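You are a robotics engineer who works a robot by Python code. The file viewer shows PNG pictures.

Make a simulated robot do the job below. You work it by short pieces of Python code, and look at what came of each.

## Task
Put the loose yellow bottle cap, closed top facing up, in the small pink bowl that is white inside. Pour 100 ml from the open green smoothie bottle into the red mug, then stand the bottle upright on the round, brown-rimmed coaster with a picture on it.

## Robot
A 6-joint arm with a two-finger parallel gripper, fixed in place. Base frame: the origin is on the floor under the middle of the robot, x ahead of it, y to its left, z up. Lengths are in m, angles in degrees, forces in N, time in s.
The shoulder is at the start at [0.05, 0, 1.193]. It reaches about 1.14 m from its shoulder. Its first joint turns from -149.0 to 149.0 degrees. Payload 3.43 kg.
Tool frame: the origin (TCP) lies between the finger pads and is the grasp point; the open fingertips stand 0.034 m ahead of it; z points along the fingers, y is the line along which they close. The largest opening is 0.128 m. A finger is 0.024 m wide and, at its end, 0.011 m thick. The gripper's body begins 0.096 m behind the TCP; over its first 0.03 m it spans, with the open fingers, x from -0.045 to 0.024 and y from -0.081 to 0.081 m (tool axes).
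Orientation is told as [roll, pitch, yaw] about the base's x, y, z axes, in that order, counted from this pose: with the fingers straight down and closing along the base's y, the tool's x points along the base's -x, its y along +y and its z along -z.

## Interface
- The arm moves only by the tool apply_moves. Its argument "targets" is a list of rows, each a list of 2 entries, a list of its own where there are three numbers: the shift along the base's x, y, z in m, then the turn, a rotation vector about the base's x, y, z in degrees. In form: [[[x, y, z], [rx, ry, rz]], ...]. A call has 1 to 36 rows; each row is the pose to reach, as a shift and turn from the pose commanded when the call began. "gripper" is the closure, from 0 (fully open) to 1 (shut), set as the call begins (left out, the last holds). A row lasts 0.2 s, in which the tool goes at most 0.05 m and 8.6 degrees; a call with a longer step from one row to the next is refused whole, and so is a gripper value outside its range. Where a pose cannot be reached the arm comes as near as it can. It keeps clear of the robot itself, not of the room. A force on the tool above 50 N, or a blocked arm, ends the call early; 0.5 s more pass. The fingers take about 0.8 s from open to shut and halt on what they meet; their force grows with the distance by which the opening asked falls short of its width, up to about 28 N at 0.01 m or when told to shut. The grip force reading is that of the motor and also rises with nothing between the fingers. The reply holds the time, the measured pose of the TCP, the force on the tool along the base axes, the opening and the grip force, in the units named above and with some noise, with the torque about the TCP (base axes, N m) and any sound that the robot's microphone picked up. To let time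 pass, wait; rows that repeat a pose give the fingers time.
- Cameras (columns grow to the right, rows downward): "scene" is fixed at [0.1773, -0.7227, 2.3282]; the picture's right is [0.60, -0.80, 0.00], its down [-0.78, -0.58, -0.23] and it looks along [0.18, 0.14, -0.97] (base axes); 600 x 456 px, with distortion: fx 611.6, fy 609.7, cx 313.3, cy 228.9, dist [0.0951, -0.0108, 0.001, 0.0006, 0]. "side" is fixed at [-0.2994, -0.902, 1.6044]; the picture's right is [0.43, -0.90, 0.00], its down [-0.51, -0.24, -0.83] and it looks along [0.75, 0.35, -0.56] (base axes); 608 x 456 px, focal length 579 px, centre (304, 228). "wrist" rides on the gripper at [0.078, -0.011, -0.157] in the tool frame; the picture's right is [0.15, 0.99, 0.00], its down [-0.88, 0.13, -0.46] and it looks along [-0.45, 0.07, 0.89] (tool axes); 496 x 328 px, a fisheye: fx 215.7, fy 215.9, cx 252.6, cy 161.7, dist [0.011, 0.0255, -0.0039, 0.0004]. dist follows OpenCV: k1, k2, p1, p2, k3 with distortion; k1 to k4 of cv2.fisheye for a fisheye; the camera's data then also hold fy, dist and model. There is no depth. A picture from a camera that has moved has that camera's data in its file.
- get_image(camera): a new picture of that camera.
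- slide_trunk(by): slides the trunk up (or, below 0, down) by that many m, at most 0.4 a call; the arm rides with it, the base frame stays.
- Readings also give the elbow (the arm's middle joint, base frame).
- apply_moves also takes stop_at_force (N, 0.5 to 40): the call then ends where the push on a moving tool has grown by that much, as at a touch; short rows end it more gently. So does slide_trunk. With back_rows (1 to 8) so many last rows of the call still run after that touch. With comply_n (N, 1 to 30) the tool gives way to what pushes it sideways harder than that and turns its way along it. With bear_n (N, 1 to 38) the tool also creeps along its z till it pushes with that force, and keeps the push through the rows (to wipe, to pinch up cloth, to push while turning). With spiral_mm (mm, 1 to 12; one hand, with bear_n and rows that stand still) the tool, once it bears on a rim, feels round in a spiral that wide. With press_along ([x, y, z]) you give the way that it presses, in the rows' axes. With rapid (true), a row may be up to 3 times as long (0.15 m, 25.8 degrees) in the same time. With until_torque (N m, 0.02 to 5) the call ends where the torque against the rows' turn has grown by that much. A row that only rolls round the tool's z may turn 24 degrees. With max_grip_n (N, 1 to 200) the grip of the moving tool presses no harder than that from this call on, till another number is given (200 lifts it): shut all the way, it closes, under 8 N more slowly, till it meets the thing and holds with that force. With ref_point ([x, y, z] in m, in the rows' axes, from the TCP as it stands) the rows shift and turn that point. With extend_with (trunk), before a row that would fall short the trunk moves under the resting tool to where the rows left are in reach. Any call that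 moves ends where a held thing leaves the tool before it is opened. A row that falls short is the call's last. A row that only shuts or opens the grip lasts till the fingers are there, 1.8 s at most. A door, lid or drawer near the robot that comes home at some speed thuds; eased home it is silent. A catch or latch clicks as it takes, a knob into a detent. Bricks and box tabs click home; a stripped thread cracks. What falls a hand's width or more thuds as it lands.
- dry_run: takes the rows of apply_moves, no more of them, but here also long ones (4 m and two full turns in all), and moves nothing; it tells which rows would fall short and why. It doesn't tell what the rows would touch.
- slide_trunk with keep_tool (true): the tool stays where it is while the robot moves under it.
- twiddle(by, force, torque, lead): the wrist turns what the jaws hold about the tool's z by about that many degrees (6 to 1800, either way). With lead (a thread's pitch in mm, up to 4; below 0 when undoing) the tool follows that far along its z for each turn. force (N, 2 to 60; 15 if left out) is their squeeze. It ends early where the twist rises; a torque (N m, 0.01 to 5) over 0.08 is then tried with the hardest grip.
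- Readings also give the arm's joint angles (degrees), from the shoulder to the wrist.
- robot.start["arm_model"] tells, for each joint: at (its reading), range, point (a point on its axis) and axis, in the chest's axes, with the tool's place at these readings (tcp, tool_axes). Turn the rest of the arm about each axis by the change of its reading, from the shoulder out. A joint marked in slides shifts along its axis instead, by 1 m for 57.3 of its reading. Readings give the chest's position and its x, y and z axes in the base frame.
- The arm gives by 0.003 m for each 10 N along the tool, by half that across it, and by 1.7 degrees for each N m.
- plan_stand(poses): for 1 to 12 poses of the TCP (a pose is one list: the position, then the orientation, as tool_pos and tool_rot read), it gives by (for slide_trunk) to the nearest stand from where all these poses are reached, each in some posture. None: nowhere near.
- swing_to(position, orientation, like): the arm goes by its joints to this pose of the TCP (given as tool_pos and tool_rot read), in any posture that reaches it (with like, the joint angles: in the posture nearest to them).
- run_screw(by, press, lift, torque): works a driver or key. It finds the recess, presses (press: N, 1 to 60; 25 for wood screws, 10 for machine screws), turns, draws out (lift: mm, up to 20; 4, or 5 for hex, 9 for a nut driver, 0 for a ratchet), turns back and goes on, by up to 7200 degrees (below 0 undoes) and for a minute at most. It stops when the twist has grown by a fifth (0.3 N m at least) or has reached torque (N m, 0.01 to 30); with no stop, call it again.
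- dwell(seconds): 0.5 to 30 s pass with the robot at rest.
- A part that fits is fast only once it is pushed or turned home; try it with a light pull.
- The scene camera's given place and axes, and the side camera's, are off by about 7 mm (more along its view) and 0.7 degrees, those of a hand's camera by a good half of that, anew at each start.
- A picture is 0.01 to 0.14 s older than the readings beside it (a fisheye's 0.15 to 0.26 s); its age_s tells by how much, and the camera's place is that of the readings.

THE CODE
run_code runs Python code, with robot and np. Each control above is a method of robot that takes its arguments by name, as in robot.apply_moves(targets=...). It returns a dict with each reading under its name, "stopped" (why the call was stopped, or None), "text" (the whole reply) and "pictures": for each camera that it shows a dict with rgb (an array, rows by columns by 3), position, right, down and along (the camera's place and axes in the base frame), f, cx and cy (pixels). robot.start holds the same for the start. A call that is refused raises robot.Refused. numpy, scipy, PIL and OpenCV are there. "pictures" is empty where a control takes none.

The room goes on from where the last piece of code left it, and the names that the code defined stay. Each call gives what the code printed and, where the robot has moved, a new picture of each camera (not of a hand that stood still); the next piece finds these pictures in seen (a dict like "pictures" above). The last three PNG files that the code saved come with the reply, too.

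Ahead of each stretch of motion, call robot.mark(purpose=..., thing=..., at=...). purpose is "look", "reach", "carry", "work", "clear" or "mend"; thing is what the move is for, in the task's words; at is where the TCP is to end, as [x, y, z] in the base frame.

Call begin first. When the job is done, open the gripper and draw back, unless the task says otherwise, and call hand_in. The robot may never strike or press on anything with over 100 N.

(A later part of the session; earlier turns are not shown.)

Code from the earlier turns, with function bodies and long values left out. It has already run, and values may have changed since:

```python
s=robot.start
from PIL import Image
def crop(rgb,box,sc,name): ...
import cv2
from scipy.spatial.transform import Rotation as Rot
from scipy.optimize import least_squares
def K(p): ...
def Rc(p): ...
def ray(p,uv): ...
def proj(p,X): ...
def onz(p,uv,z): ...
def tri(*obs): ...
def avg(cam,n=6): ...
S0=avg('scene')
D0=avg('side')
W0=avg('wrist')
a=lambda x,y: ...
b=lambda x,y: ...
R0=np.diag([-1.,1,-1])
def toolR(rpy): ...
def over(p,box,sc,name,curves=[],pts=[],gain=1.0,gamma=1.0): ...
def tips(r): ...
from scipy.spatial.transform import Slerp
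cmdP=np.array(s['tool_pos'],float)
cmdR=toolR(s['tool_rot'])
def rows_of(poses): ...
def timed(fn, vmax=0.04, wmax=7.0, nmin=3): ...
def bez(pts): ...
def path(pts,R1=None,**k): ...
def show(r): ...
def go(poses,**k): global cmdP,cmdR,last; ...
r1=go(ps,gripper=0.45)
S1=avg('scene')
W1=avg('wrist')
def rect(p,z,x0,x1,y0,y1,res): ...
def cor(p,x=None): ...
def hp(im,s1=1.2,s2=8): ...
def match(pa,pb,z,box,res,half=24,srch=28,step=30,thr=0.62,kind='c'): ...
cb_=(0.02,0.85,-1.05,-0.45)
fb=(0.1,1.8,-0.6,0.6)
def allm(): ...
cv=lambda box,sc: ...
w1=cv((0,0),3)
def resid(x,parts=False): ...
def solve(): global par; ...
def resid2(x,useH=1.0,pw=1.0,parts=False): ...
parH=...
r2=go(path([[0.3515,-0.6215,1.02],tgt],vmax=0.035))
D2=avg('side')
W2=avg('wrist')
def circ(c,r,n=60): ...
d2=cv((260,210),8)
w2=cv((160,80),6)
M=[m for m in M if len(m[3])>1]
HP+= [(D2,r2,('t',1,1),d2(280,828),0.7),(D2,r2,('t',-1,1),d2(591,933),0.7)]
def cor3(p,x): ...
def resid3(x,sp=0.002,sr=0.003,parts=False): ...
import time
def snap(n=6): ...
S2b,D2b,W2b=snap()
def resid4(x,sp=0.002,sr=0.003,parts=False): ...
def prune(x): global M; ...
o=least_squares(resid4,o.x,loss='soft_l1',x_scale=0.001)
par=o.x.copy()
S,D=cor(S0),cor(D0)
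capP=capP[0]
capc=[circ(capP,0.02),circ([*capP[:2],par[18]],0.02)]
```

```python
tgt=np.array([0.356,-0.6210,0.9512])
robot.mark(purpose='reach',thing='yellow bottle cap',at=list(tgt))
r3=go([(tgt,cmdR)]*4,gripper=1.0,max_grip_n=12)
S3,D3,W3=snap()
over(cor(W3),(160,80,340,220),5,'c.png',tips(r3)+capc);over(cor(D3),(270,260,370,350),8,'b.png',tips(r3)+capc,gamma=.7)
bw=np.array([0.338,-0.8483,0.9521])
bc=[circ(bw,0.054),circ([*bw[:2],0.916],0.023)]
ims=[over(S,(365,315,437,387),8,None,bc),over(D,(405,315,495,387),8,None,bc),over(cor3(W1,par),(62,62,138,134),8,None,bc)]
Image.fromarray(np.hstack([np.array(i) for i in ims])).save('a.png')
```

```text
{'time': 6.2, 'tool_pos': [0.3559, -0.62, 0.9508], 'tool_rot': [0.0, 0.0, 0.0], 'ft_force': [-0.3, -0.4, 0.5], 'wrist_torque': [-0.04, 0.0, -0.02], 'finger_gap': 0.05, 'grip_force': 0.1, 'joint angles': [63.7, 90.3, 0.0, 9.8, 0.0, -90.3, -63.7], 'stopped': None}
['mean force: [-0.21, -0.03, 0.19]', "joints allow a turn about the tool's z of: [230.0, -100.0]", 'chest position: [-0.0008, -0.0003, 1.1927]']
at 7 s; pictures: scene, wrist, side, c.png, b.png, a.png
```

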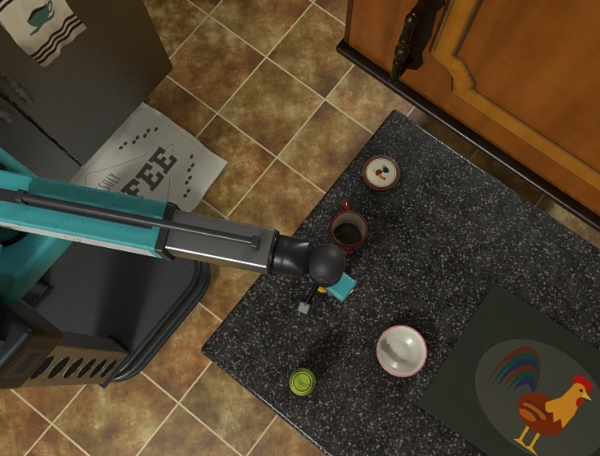

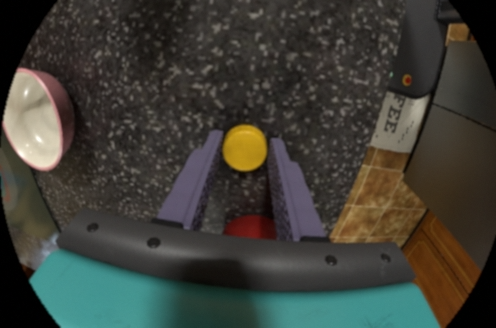

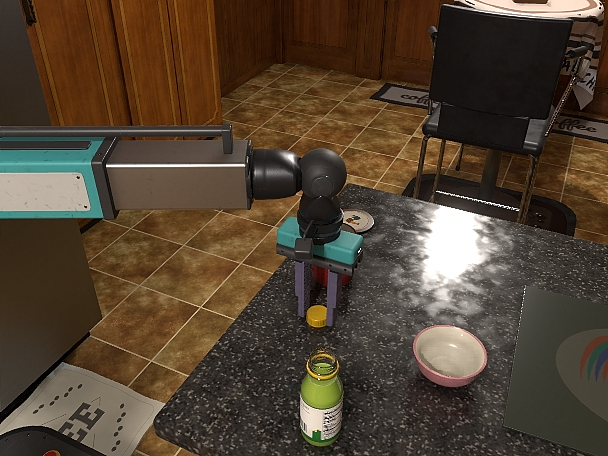

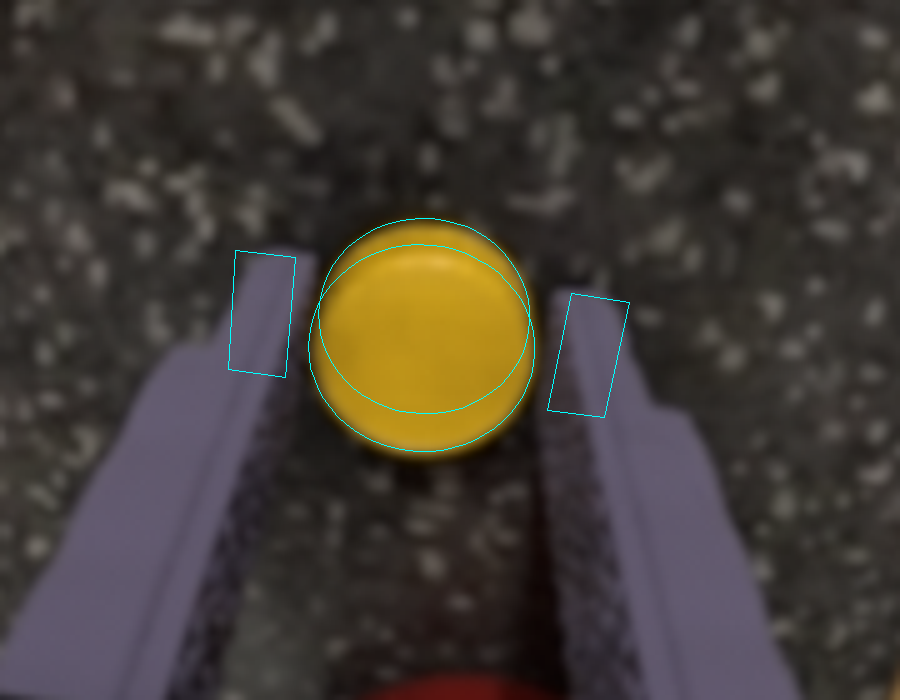

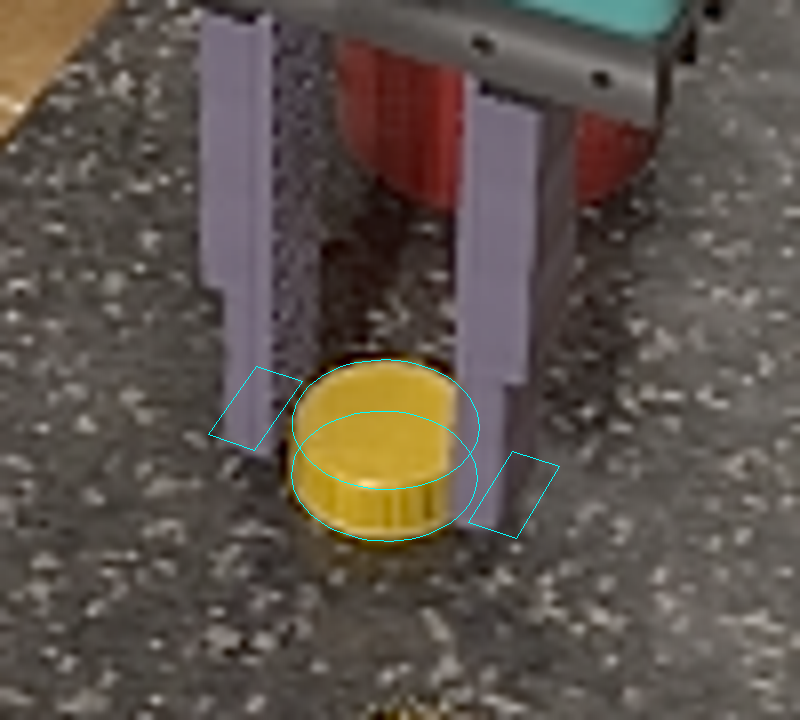

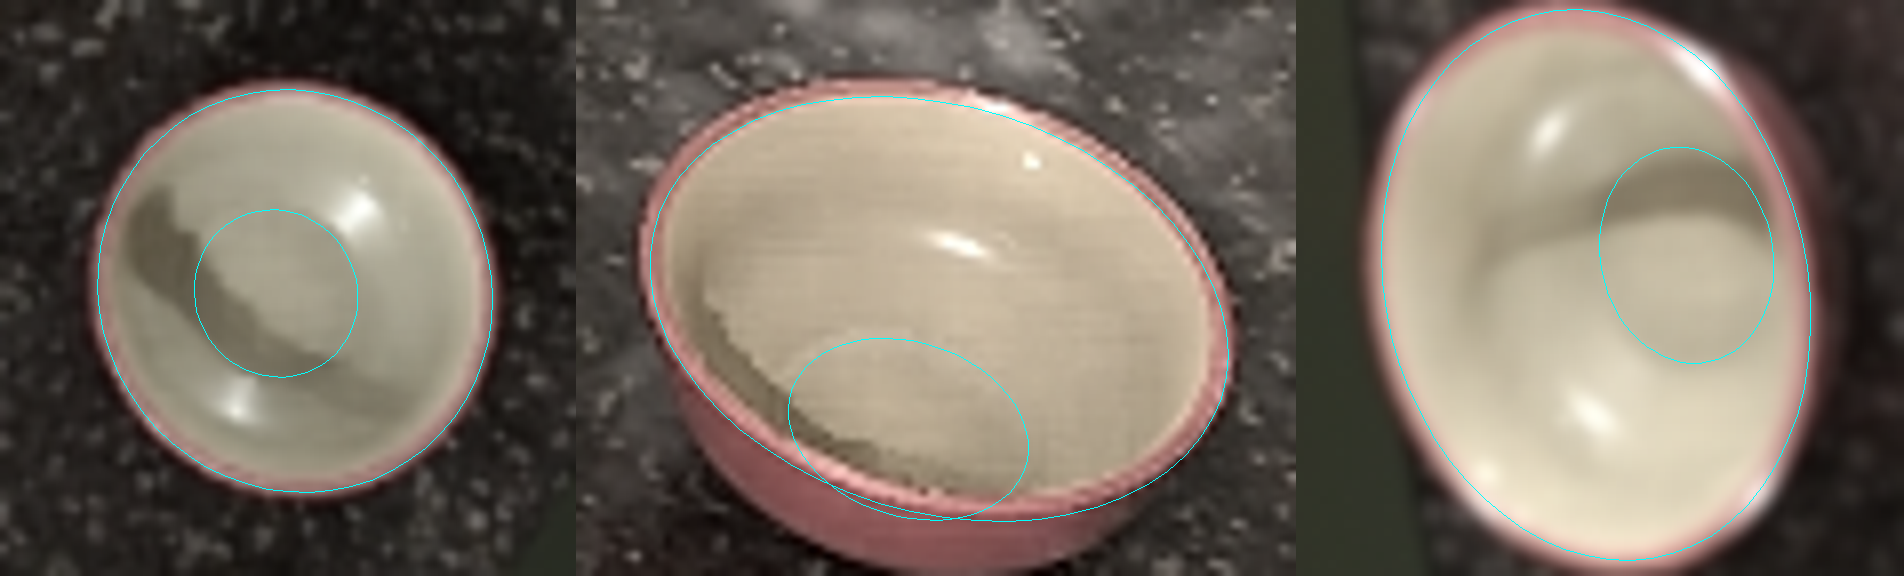

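```python
r=robot.dwell(seconds=0.5);show(r)
assert r['grip_force']>5 and r['finger_gap']>0.03
tgt=np.array([0.338,-0.849,0.970])
ps=path([[0.356,-0.621,1.06],[0.338,-0.849,1.08],[0.338,-0.849,1.05],tgt]);print(np.array([p for p,_ in ps]))
robot.mark(purpose='carry',thing='yellow bottle cap',at=[0.338,-0.849,0.957])
r4=go(ps)
S4,D4,W4=snap()
bw[2]=0.954;bc=[circ(bw,0.054),circ([*bw[:2],0.916],0.023)]
over(cor(W4),(160,70,340,230),5,'c.png',tips(r4)+bc);over(cor(D4),(400,280,510,400),8,'b.png',tips(r4)+bc,gamma=.8)
```

```text
{'time': 7.4, 'tool_pos': [0.3553, -0.6194, 0.9509], 'tool_rot': [0.0, -0.1, 0.0], 'ft_force': [0.1, 0.9, 0.1], 'wrist_torque': [0.03, 0.04, 0.03], 'finger_gap': 0.04, 'grip_force': 10.4, 'joint angles': [63.7, 90.3, 0.0, 9.8, 0.0, -90.2, -63.7], 'stopped': None}
['mean force: [-0.03, -0.25, -0.02]', 'chest position: [-0.0008, -0.0002, 1.1927]']
[[ 0.356  -0.6214  0.9589]
 [ 0.3554 -0.6281  0.9811]
 [ 0.3535 -0.6525  1.0108]
 [ 0.3509 -0.6853  1.0312]
 [ 0.3481 -0.7216  1.0446]
 [ 0.3451 -0.7596  1.0517]
 [ 0.342  -0.7981  1.0511]
 [ 0.3393 -0.8331  1.0359]
 [ 0.3381 -0.8479  1.001 ]
 [ 0.338  -0.849   0.9778]
 [ 0.338  -0.849   0.97  ]]
{'time': 10.1, 'tool_pos': [0.3373, -0.8473, 0.9695], 'tool_rot': [-0.1, -0.1, 0.0], 'ft_force': [0.5, -0.2, -0.1], 'wrist_torque': [-0.03, 0.01, -0.01], 'finger_gap': 0.04, 'grip_force': 11.0, 'joint angles': [71.2, 91.4, 0.0, 21.5, 0.0, -91.3, -71.3], 'stopped': None}
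["joints allow a turn about the tool's z of: [240.0, -100.0]", 'chest position: [-0.0008, -0.0002, 1.1927]']
at 10 s; pictures: scene, wrist, side, c.png, b.png
```

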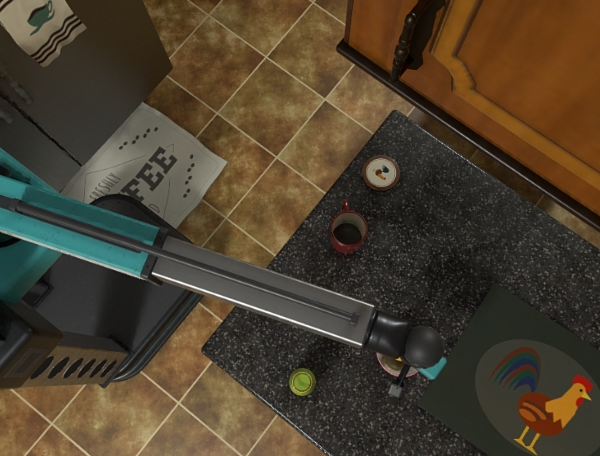

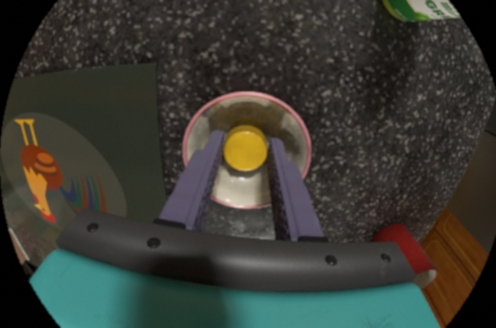

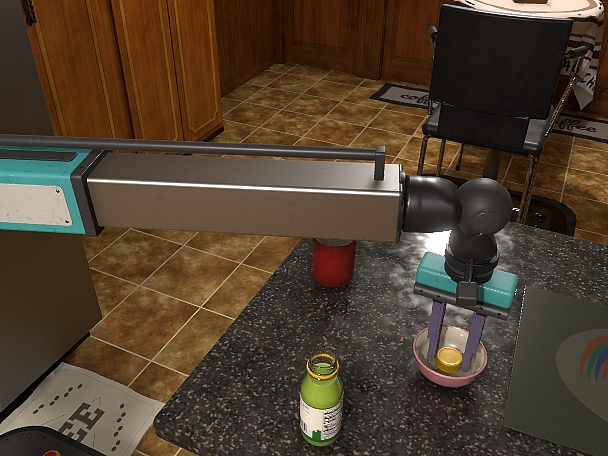

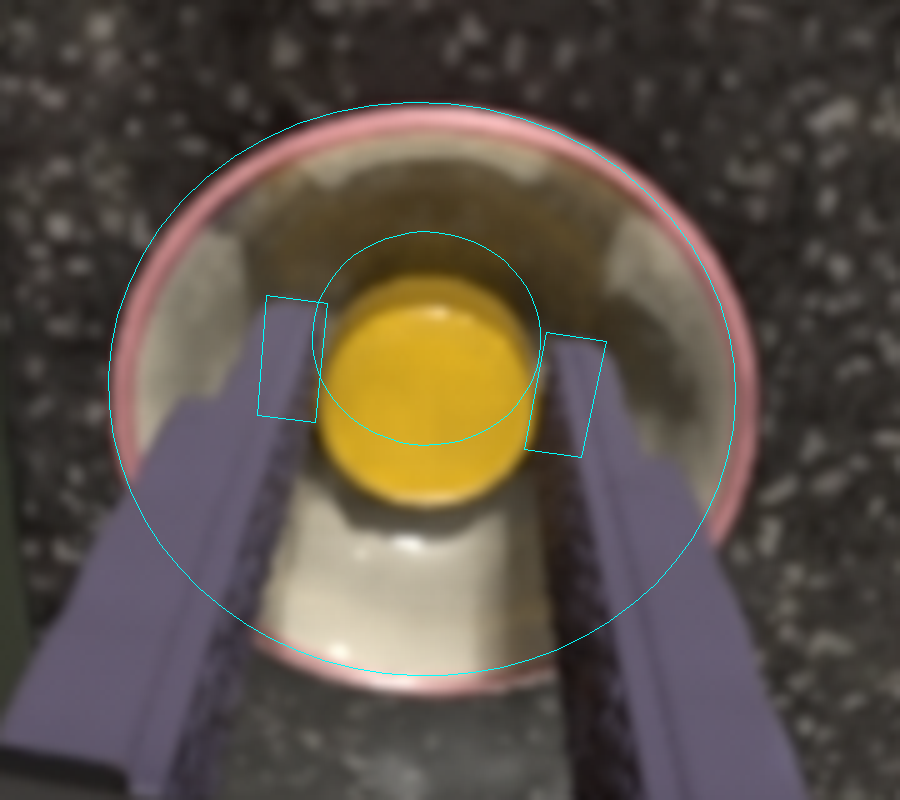

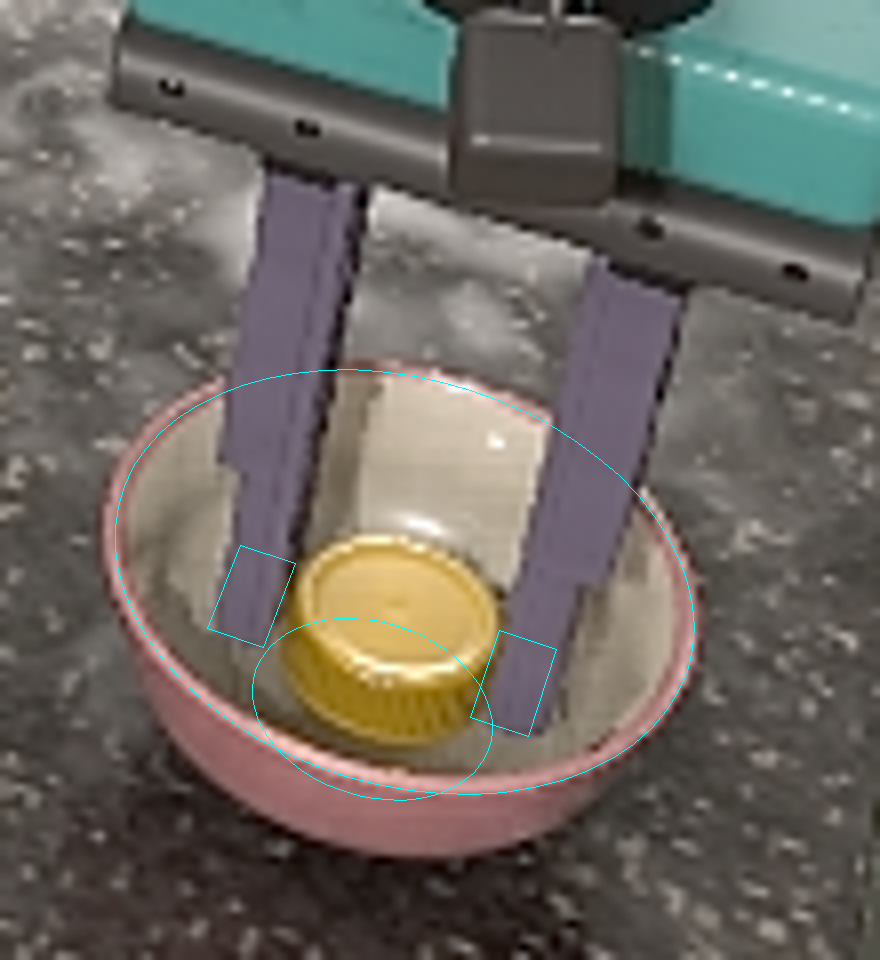

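```python
P0=cmdP.copy()
ps=[(P0+np.array([0.001,0.001,-d]),cmdR) for d in (0.004,0.008,0.0105,0.0125,0.0145,0.016,0.0175)]
r5=go(ps,stop_at_force=2.5)
S5,D5,W5=snap()
over(cor(W5),(160,70,340,230),5,'c.png',tips(r5)+bc);over(cor(D5),(400,280,510,400),8,'b.png',tips(r5)+bc,gamma=.8)
```

```text
{'time': 11.8, 'tool_pos': [0.3384, -0.8452, 0.9575], 'tool_rot': [0.0, -0.1, 0.0], 'ft_force': [-0.8, 0.3, 1.0], 'wrist_torque': [-0.02, 0.02, -0.01], 'finger_gap': 0.04, 'grip_force': 10.4, 'joint angles': [71.2, 90.7, 0.0, 21.4, 0.0, -90.6, -71.2], 'stopped': "stopped in row 6: the force on the tool changed by as much as was asked; the commanded pose now lies on the row's line, as far along as the tool got"}
["joints allow a turn about the tool's z of: [240.0, -100.0]", 'chest position: [-0.0008, -0.0001, 1.1927]', "stopped in row 6: the force on the tool changed by as much as was asked; the commanded pose now lies on the row's line, as far along as the tool got"]
at 12 s; pictures: scene, wrist, side, c.png, b.png
```

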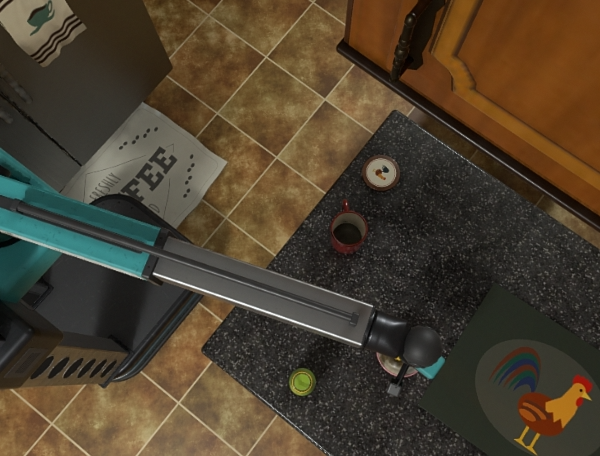

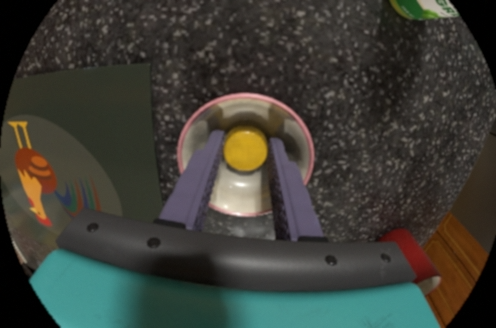

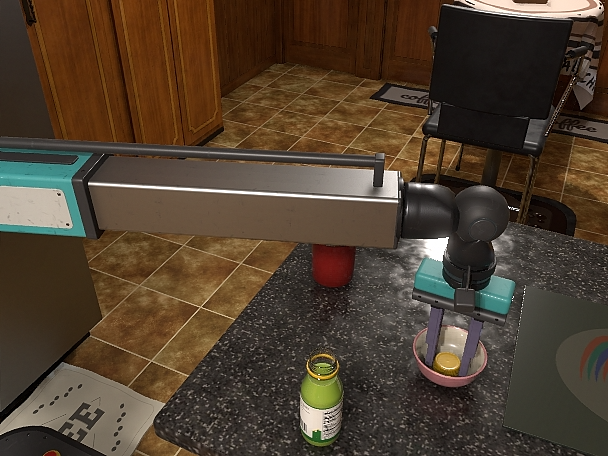

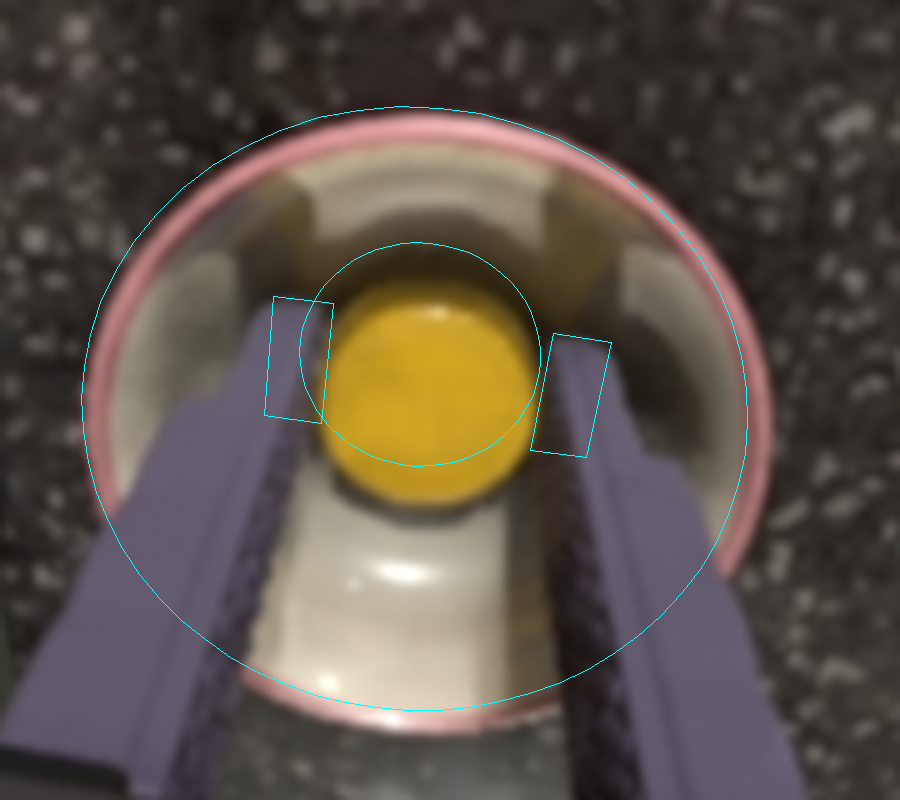

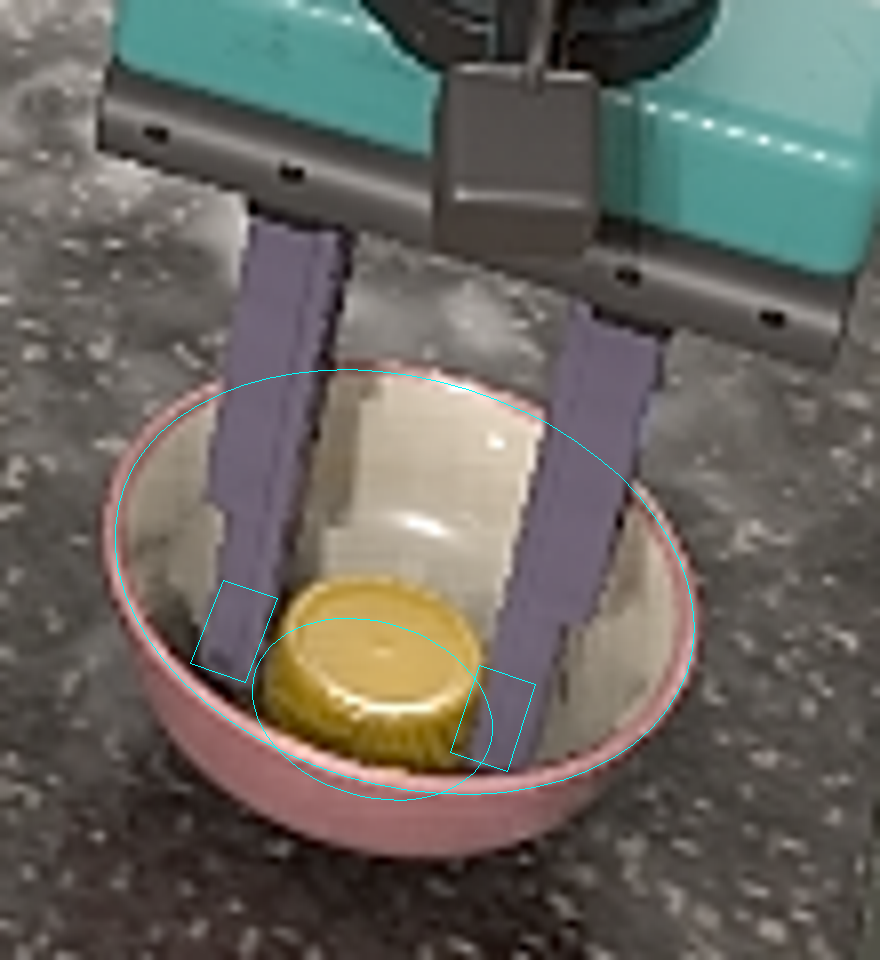

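```python
cmdP=np.array([0.339,-0.848,0.9575]);cmdR=R0.copy()
robot.mark(purpose='clear',thing='yellow bottle cap',at=[0.339,-0.848,1.02])
r6=go([(cmdP.copy(),cmdR)],gripper=0.635)
bx,by=0.1535,-0.7151;zt=0.910
bcs=[circ([bx,by,zt+h],r) for h,r in ((0.003,0.0275),(0.016,0.0285),(0.080,0.0285),(0.118,0.0185),(0.132,0.0205),(0.148,0.017))]
i1=over(D,(290,340,352,452),10,None,bcs,gamma=.8);i2=over(D,(290,340,352,452),10,None,gamma=.8);i3=over(cor(D5),(290,340,352,452),10,None,gamma=.6)
Image.fromarray(np.hstack([np.array(i) for i in (i1,i2,i3)])).save('a.png')
mg=np.array([0.4765,-0.5962,1.0053])
mc=[circ(mg,0.0405),circ(mg,0.036),circ([*mg[:2],0.917],0.034),circ([*mg[:2],0.914],0.038)]
ims=[over(S,(320,195,380,260),10,None,mc,gamma=.7),over(D,(303,217,363,292),10,None,mc,gamma=.8).crop((0,0,600,750)),over(cor3(W1,par),(215,162,285,242),9,None,mc,gamma=.8)]
def hcat(ims,name):
    H=max(i.height for i in ims);o=Image.new('RGB',(sum(i.width for i in ims),H));x=0
    for i in ims:o.paste(i,(x,0));x+=i.width
    o.save(name)
hcat(ims,'b.png')
am=s['arm_model']
def fk(q,chest=np.array([-0.0007,-0.0002,1.1927])):
    P=np.array(am['tcp']);R=np.array(am['tool_axes']).T
    for i in range(6,-1,-1):
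        if i==2: continue
        ax=np.array(am['axis'][i]);ax=ax/np.linalg.norm(ax);d=np.radians(q[i]-am['at'][i]);pt=np.array(am['point'][i])
        if am['slides'][i]: P=P+ax*d
        else: Q=Rot.from_rotvec(ax*d).as_matrix();P=pt+Q@(P-pt);R=Q@R
    return P+chest,R
def ik(P,R,q0):
    def f(z):
        p,r=fk(np.insert(z,2,0));return np.r_[p-P,0.2*Rot.from_matrix(r@R.T).as_rotvec()]
    return np.insert(least_squares(f,np.delete(q0,2)).x,2,0)
def sideR(az,pitch):
    az,pt=np.radians([az,pitch]);u=np.array([np.cos(az),np.sin(az),0]);Z=np.array([0,0,1.])
    z=u*np.cos(pt)-Z*np.sin(pt);x=u*np.sin(pt)+Z*np.cos(pt);return np.c_[x,np.cross(z,x),z]
def track(ps,q):
    out=[]
    for P,R in ps: q=ik(P,R,q);out.append(q)
    return np.array(out)
for az in(-120,-135,-150):
    ps=path([[bx,by,0.97]],sideR(az,15));print(az,track(ps,np.array(r6['joint angles']))[-1].round(1))
```

```text
{'time': 12.6, 'tool_pos': [0.3393, -0.8464, 0.9585], 'tool_rot': [0.0, -0.1, 0.0], 'ft_force': [-0.2, 0.4, 3.3], 'wrist_torque': [0.05, 0.0, 0.02], 'finger_gap': 0.0475, 'grip_force': 0.0, 'joint angles': [71.2, 90.8, 0.0, 21.5, 0.1, -90.8, -71.2], 'stopped': None}
['mean force: [0.34, 0.55, 2.71]', "joints allow a turn about the tool's z of: [240.0, -100.0]", 'chest position: [-0.0009, 0.0001, 1.1927]']
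-120 [ 66.3  74.    0.    3.3 -83.3 -51.6 -81.3]
-135 [ 63.5  75.4   0.    6.4 -79.3 -68.7 -79.9]
-150 [ 62.5  76.7   0.    9.8 -75.9 -84.2 -77.7]
at 13 s; pictures: scene, wrist, side, a.png, b.png
```

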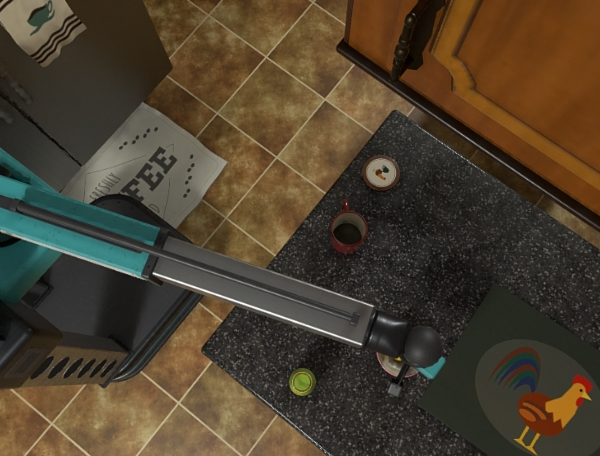

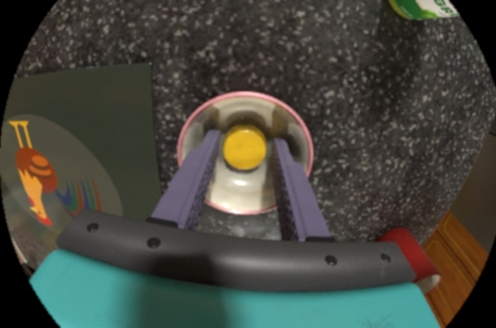

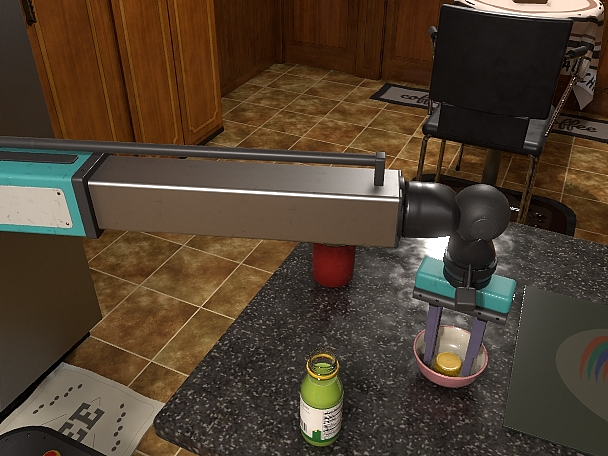

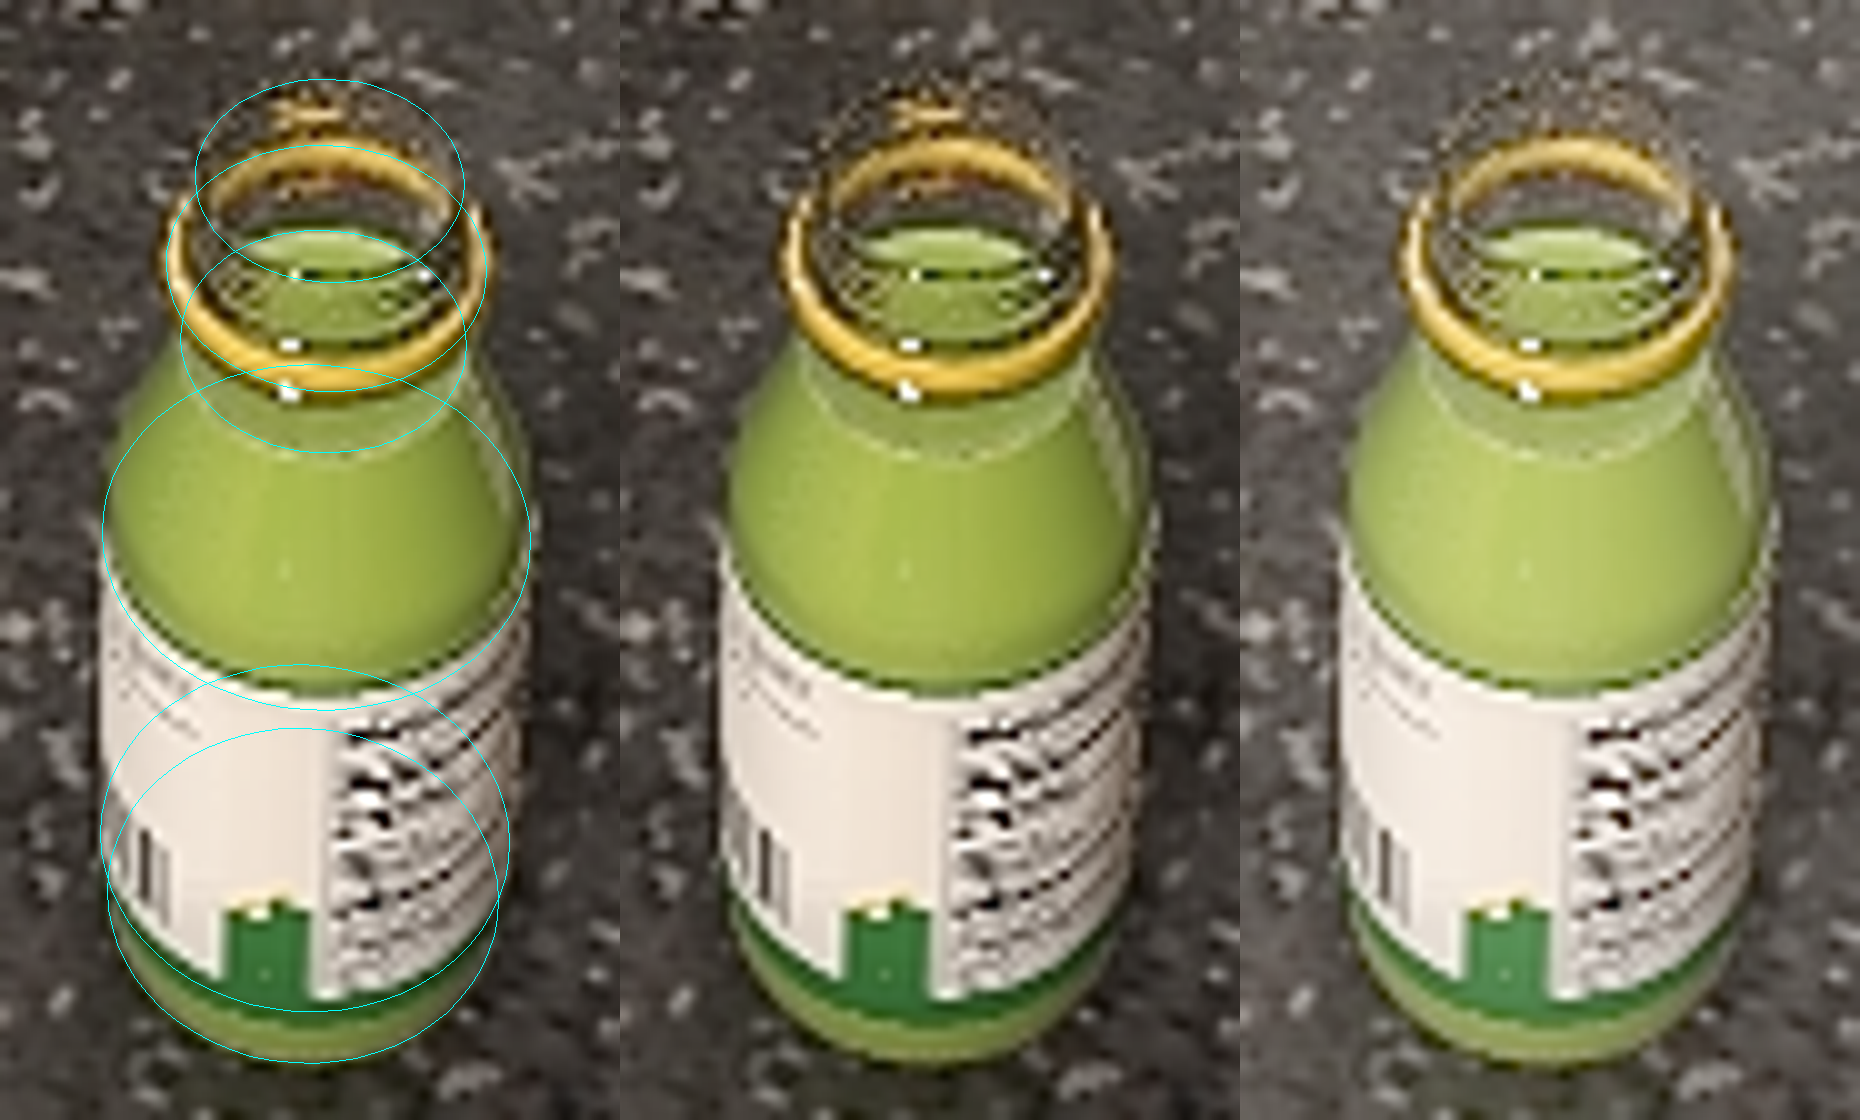

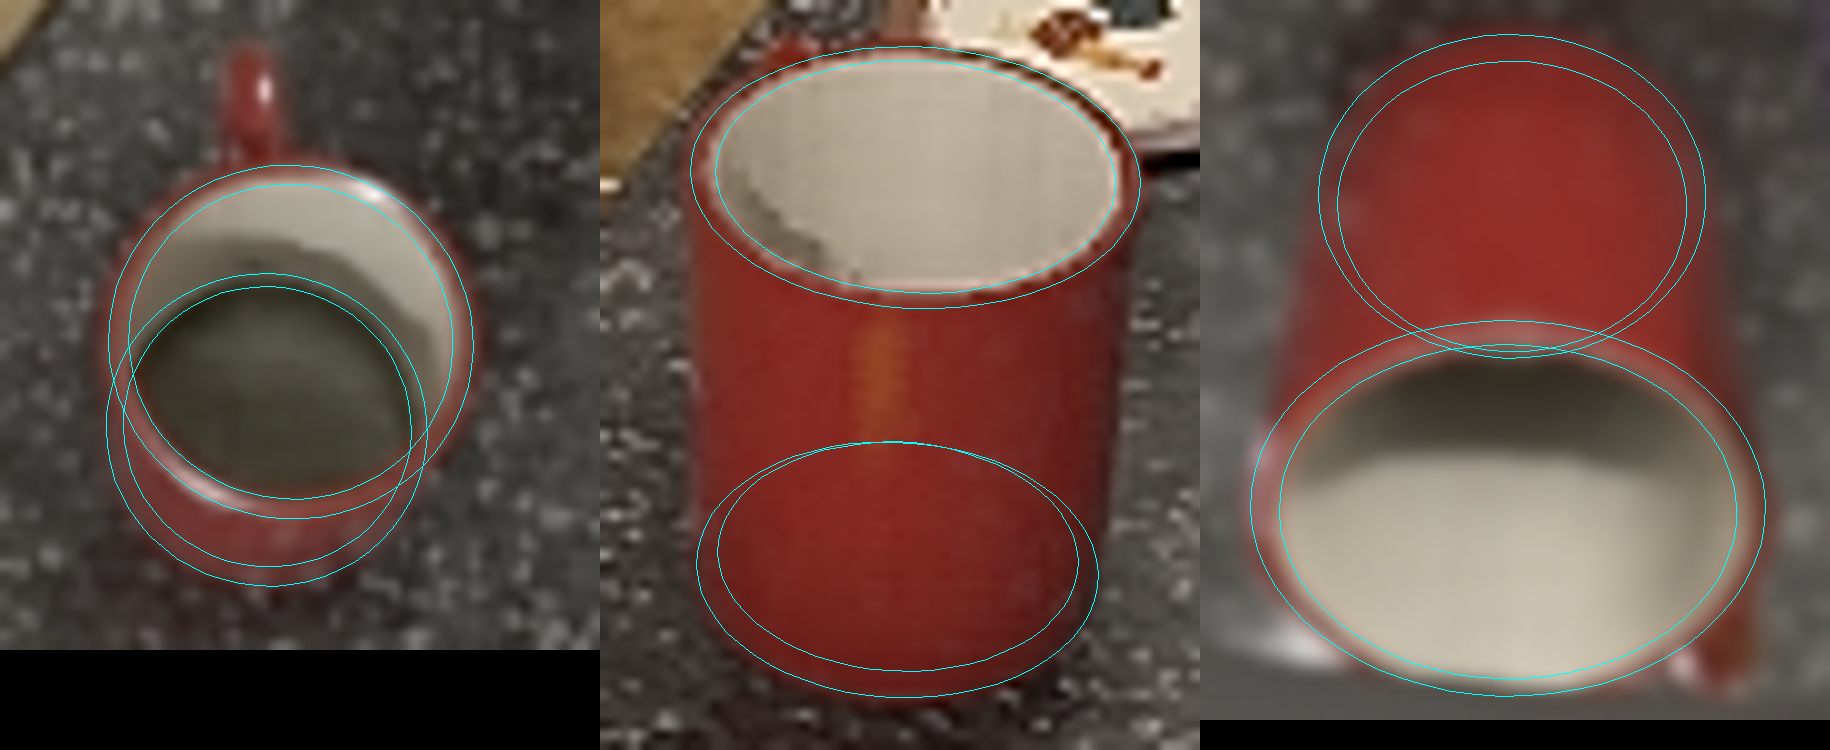

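```python
def boxpts(x,y,z,n=(4,7,5)):
    g=np.meshgrid(np.linspace(*x,n[0]),np.linspace(*y,n[1]),np.linspace(*z,n[2]));return np.c_[g[0].ravel(),g[1].ravel(),g[2].ravel()]
def handpts(gap):
    g=gap/2
    return np.vstack([boxpts((-.012,.012),(g,g+.02),(-.096,.034),(2,2,12)),boxpts((-.012,.012),(-g-.02,-g),(-.096,.034),(2,2,12)),boxpts((-.045,.025),(-.081,.081),(-.15,-.096),(5,11,4)),boxpts((.06,.105),(-.03,.01),(-.19,-.14),(3,3,3)),boxpts((-.045,.045),(-.045,.045),(-.29,-.15))])
def cyl_d(Q,c,r,top):
    dr=np.hypot(Q[:,0]-c[0],Q[:,1]-c[1])-r;dz=Q[:,2]-top
    return np.where((dr<0)&(dz<0),np.maximum(dr,dz),np.hypot(np.maximum(dr,0),np.maximum(dz,0))).min()
hd=onz(S,(344.3,199.5),0.985);print('handle tip',hd)
def clear(ps,gap):
    H=handpts(gap);o=[]
    for P,R in ps:
        Q=H@R.T+P;o.append([cyl_d(Q,(bx,by),.029,1.06),cyl_d(Q,mg,.042,1.007),cyl_d(Q,bw,.056,.956),Q[:,2].min()-zt])
    return np.array(o)
AZ=-130;PIT=10
Rg=sideR(AZ,PIT);G=np.array([bx,by,zt+0.061]);u=np.array([np.cos(np.radians(AZ)),np.sin(np.radians(AZ)),0])
up=np.array([0.339,-0.843,1.02])
f=bez([up,[0.335,-0.76,1.06],G-u*0.20+[0,0,0.06],G-u*0.15+[0,0,0.015],G-u*0.09+[0,0,0.005],G]);sl=Slerp([0,1],Rot.from_matrix([R0,Rg]))
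def fn(t):
    w=np.clip(t/0.8,0,1);w=1-(1-w)**1.5
    return f(t),sl(w).as_matrix()
reach=timed(fn,0.04,7.5)
J=track(reach,np.array(r6['joint angles']))
np.set_printoptions(linewidth=200)
print(np.c_[np.array([p for p,_ in reach]),clear(reach,0.10)].round(3));print(J.round(0))
print(robot.dry_run(targets=rows_of([(up,R0)]+reach))['text'])
```

```text
handle tip [ 0.5299 -0.5455  0.985 ]
[[ 0.339 -0.839  1.022  0.149  0.173  0.031  0.077]
 [ 0.338 -0.827  1.026  0.143  0.166  0.036  0.079]
 [ 0.335 -0.804  1.032  0.128  0.146  0.044  0.081]
 [ 0.33  -0.779  1.035  0.114  0.126  0.049  0.082]
 [ 0.324 -0.752  1.037  0.103  0.11   0.052  0.082]
 [ 0.317 -0.725  1.036  0.095  0.1    0.054  0.081]
 [ 0.308 -0.699  1.034  0.089  0.092  0.059  0.079]
 [ 0.299 -0.676  1.029  0.086  0.081  0.069  0.076]
 [ 0.288 -0.655  1.024  0.086  0.068  0.082  0.073]
 [ 0.277 -0.64   1.017  0.086  0.05   0.095  0.069]
 [ 0.263 -0.629  1.008  0.083  0.031  0.104  0.065]
 [ 0.248 -0.627  0.999  0.075  0.023  0.109  0.061]
 [ 0.227 -0.636  0.988  0.058  0.045  0.108  0.055]
 [ 0.2   -0.661  0.978  0.032  0.073  0.102  0.041]
 [ 0.174 -0.691  0.973  0.021  0.084  0.101  0.036]
 [ 0.159 -0.709  0.971  0.021  0.084  0.101  0.034]
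 [ 0.154 -0.715  0.971  0.021  0.084  0.101  0.033]]
[[ 71.  95.   0.  21.  -1. -95. -71.]
 [ 69.  95.   0.  20.  -5. -95. -72.]
 [ 67.  95.   0.  19. -12. -94. -74.]
 [ 65.  95.   0.  17. -19. -94. -76.]
 [ 62.  95.   0.  15. -25. -93. -77.]
 [ 60.  94.   0.  14. -32. -92. -78.]
 [ 58.  93.   0.  12. -38. -90. -79.]
 [ 56.  91.   0.  10. -45. -89. -80.]
 [ 54.  89.   0.   8. -51. -87. -80.]
 [ 53.  86.   0.   7. -58. -85. -80.]
 [ 52.  83.   0.   5. -65. -82. -79.]
 [ 52.  79.   0.   4. -72. -79. -78.]
 [ 54.  75.   0.   4. -80. -75. -77.]
 [ 57.  73.   0.   4. -85. -71. -75.]
 [ 61.  73.   0.   5. -86. -67. -76.]
 [ 63.  73.   0.   5. -87. -65. -76.]
 [ 64.  73.   0.   6. -87. -64. -76.]]
every row is in reach
at 13 s; pictures: scene, wrist, side
```

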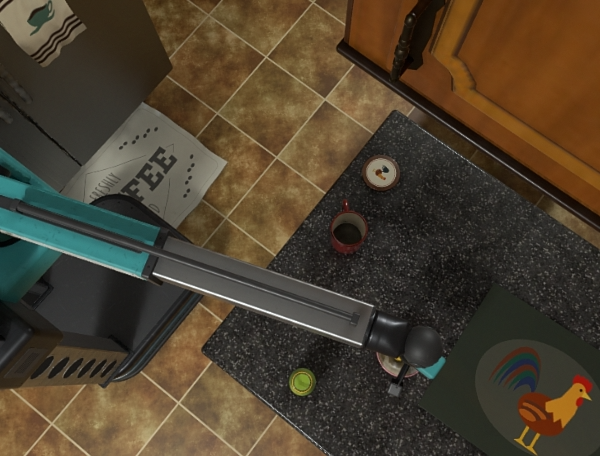

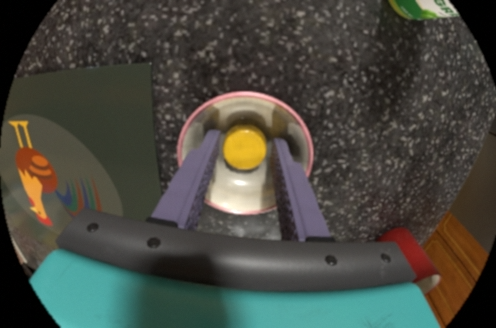

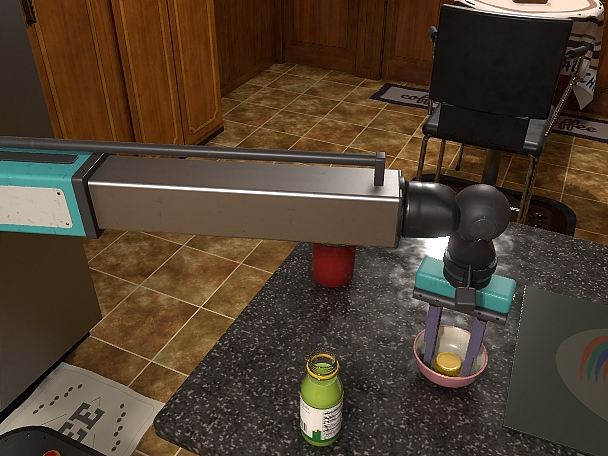

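```python
AZ=-124
Rg=sideR(AZ,PIT);u=np.array([np.cos(np.radians(AZ)),np.sin(np.radians(AZ)),0])
f=bez([up,[0.325,-0.76,1.06],G-u*0.17+[0,0,0.06],G-u*0.135+[0,0,0.015],G-u*0.085+[0,0,0.005],G]);sl=Slerp([0,1],Rot.from_matrix([R0,Rg]))
reach=timed(fn,0.035,7.5);J=track(reach,np.array(r6['joint angles']));C=clear(reach,0.10)
print(C.min(0),J[:,3].min(),len(reach))
t=robot.dry_run(targets=rows_of([(up,R0)]+reach))['text'];print(t)
assert C[:,0].min()>0.017 and C[:,1].min()>0.04 and 'every row is in reach' in t
r=go(path([[0.339,-0.848,0.99],up]))
robot.mark(purpose='reach',thing='green smoothie bottle',at=list(G))
r7=go(reach,gripper=0.2)
S7,D7,W7=snap()
bcs=[circ([bx,by,zt+h],r) for h,r in ((0.014,0.029),(0.083,0.029),(0.1175,0.019),(0.132,0.0205),(0.149,0.017))]
over(cor(W7),(140,10,360,240),5,'c.png',tips(r7)+bcs)
```

```text
[0.021  0.0443 0.031  0.0334] 2.110714115666899 18
every row is in reach
{'time': 13.9, 'tool_pos': [0.3385, -0.8428, 1.0198], 'tool_rot': [0.0, -0.1, 0.0], 'ft_force': [0.2, 0.6, 0.2], 'wrist_torque': [-0.02, -0.01, 0.02], 'finger_gap': 0.0474, 'grip_force': 0.1, 'joint angles': [71.1, 94.6, 0.0, 21.4, 0.0, -94.6, -71.2], 'stopped': None}
["joints allow a turn about the tool's z of: [240.0, -100.0]", 'chest position: [-0.0008, -0.0002, 1.1927]']
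{'time': 17.9, 'tool_pos': [0.1515, -0.7154, 0.9713], 'tool_rot': [0.6, 79.7, 56.7], 'ft_force': [0.3, 0.3, -0.7], 'wrist_torque': [0.03, 0.0, 0.01], 'finger_gap': 0.1026, 'grip_force': 0.1, 'joint angles': [65.2, 72.5, 0.0, 4.2, -88.8, -57.3, -75.8], 'stopped': None}
["joints allow a turn about the tool's z of: [240.0, -90.0]", 'chest position: [-0.0008, -0.0003, 1.1927]']
at 18 s; pictures: scene, wrist, side, c.png
```

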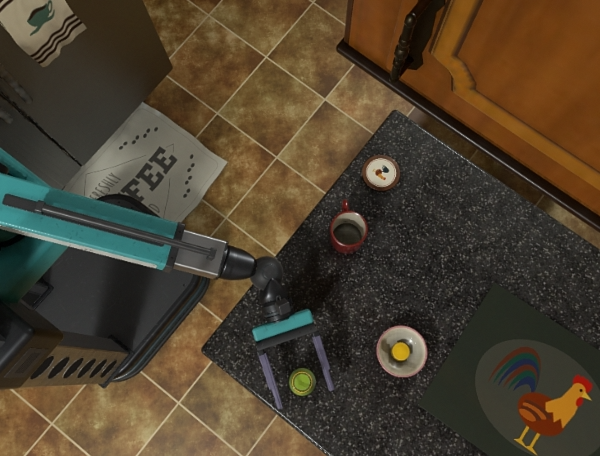

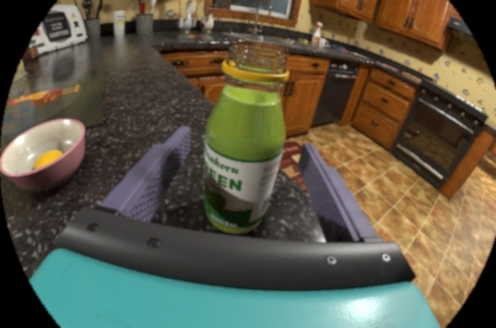

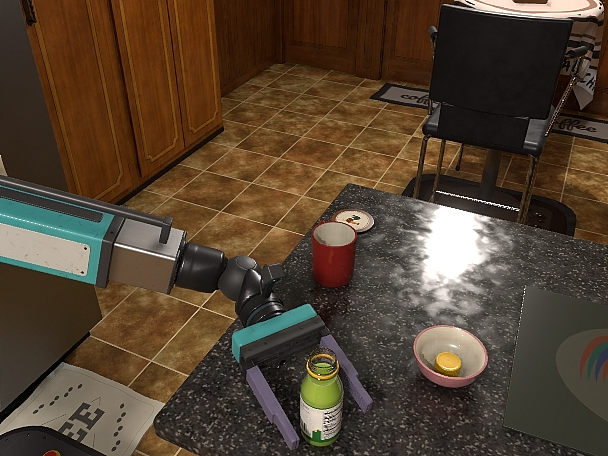

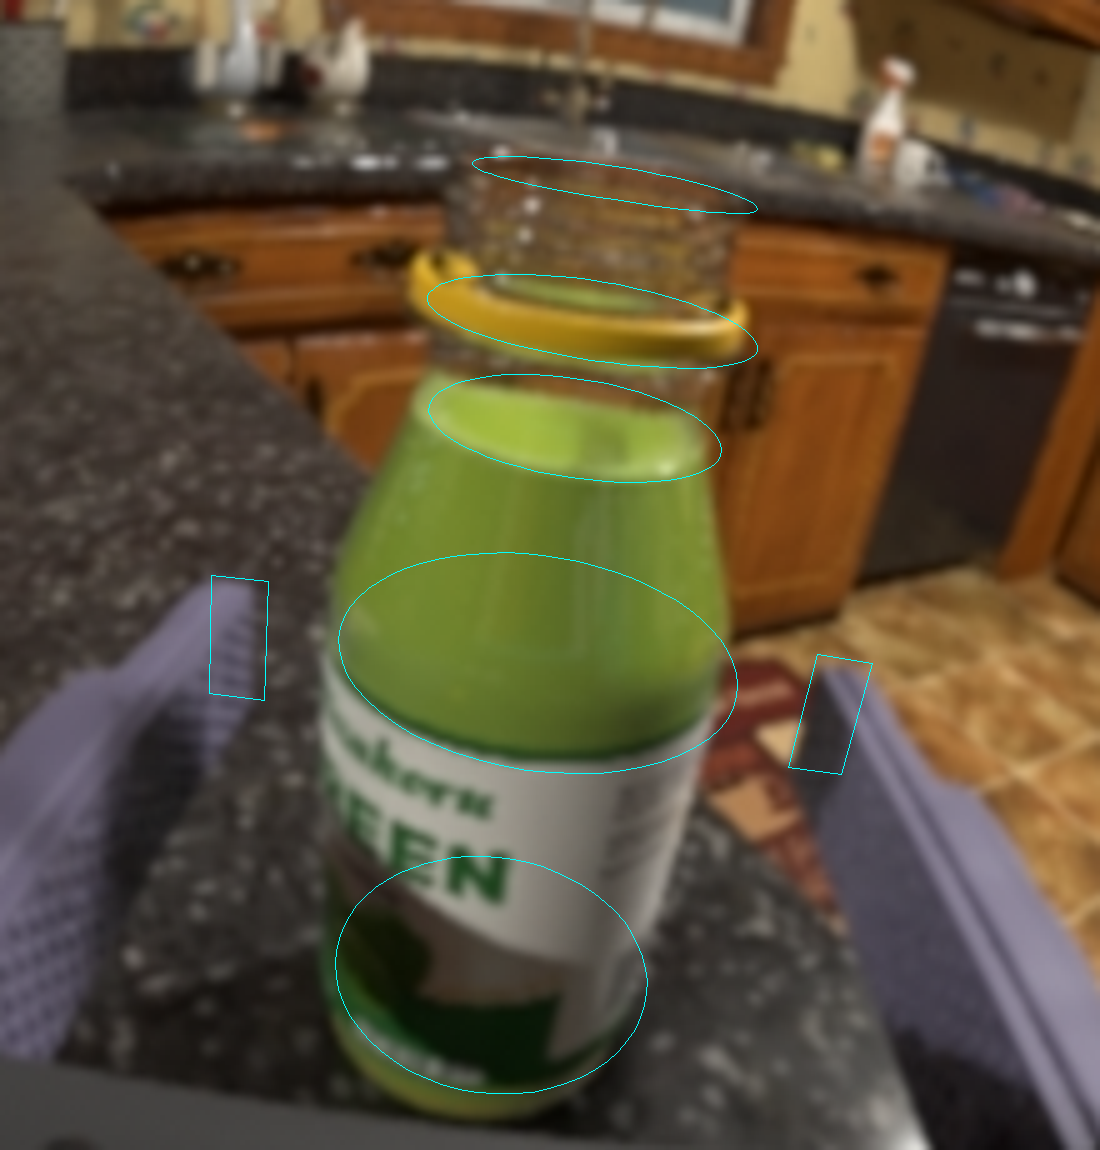

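```python
left=np.array([-u[1],u[0],0])
G2=G+left*0.0025
r8=go([(G2,Rg)]*7,gripper=1.0,max_grip_n=22)
S8,D8,W8=snap()
over(cor(W8),(140,10,360,240),5,'c.png',tips(r8)+bcs);over(cor(D8),(270,330,370,456),8,'b.png',tips(r8)+bcs)
```

```text
{'time': 19.7, 'tool_pos': [0.1538, -0.7152, 0.9697], 'tool_rot': [0.9, 80.1, 57.0], 'ft_force': [0.5, -0.7, 0.4], 'wrist_torque': [-0.02, 0.06, -0.03], 'finger_gap': 0.054, 'grip_force': 21.1, 'joint angles': [65.0, 72.3, 0.0, 4.4, -89.4, -57.6, -75.4], 'stopped': None}
['mean force: [0.02, -0.15, -0.09]', "joints allow a turn about the tool's z of: [240.0, -90.0]", 'chest position: [-0.0008, -0.0002, 1.1927]']
at 20 s; pictures: scene, wrist, side, c.png, b.png
```

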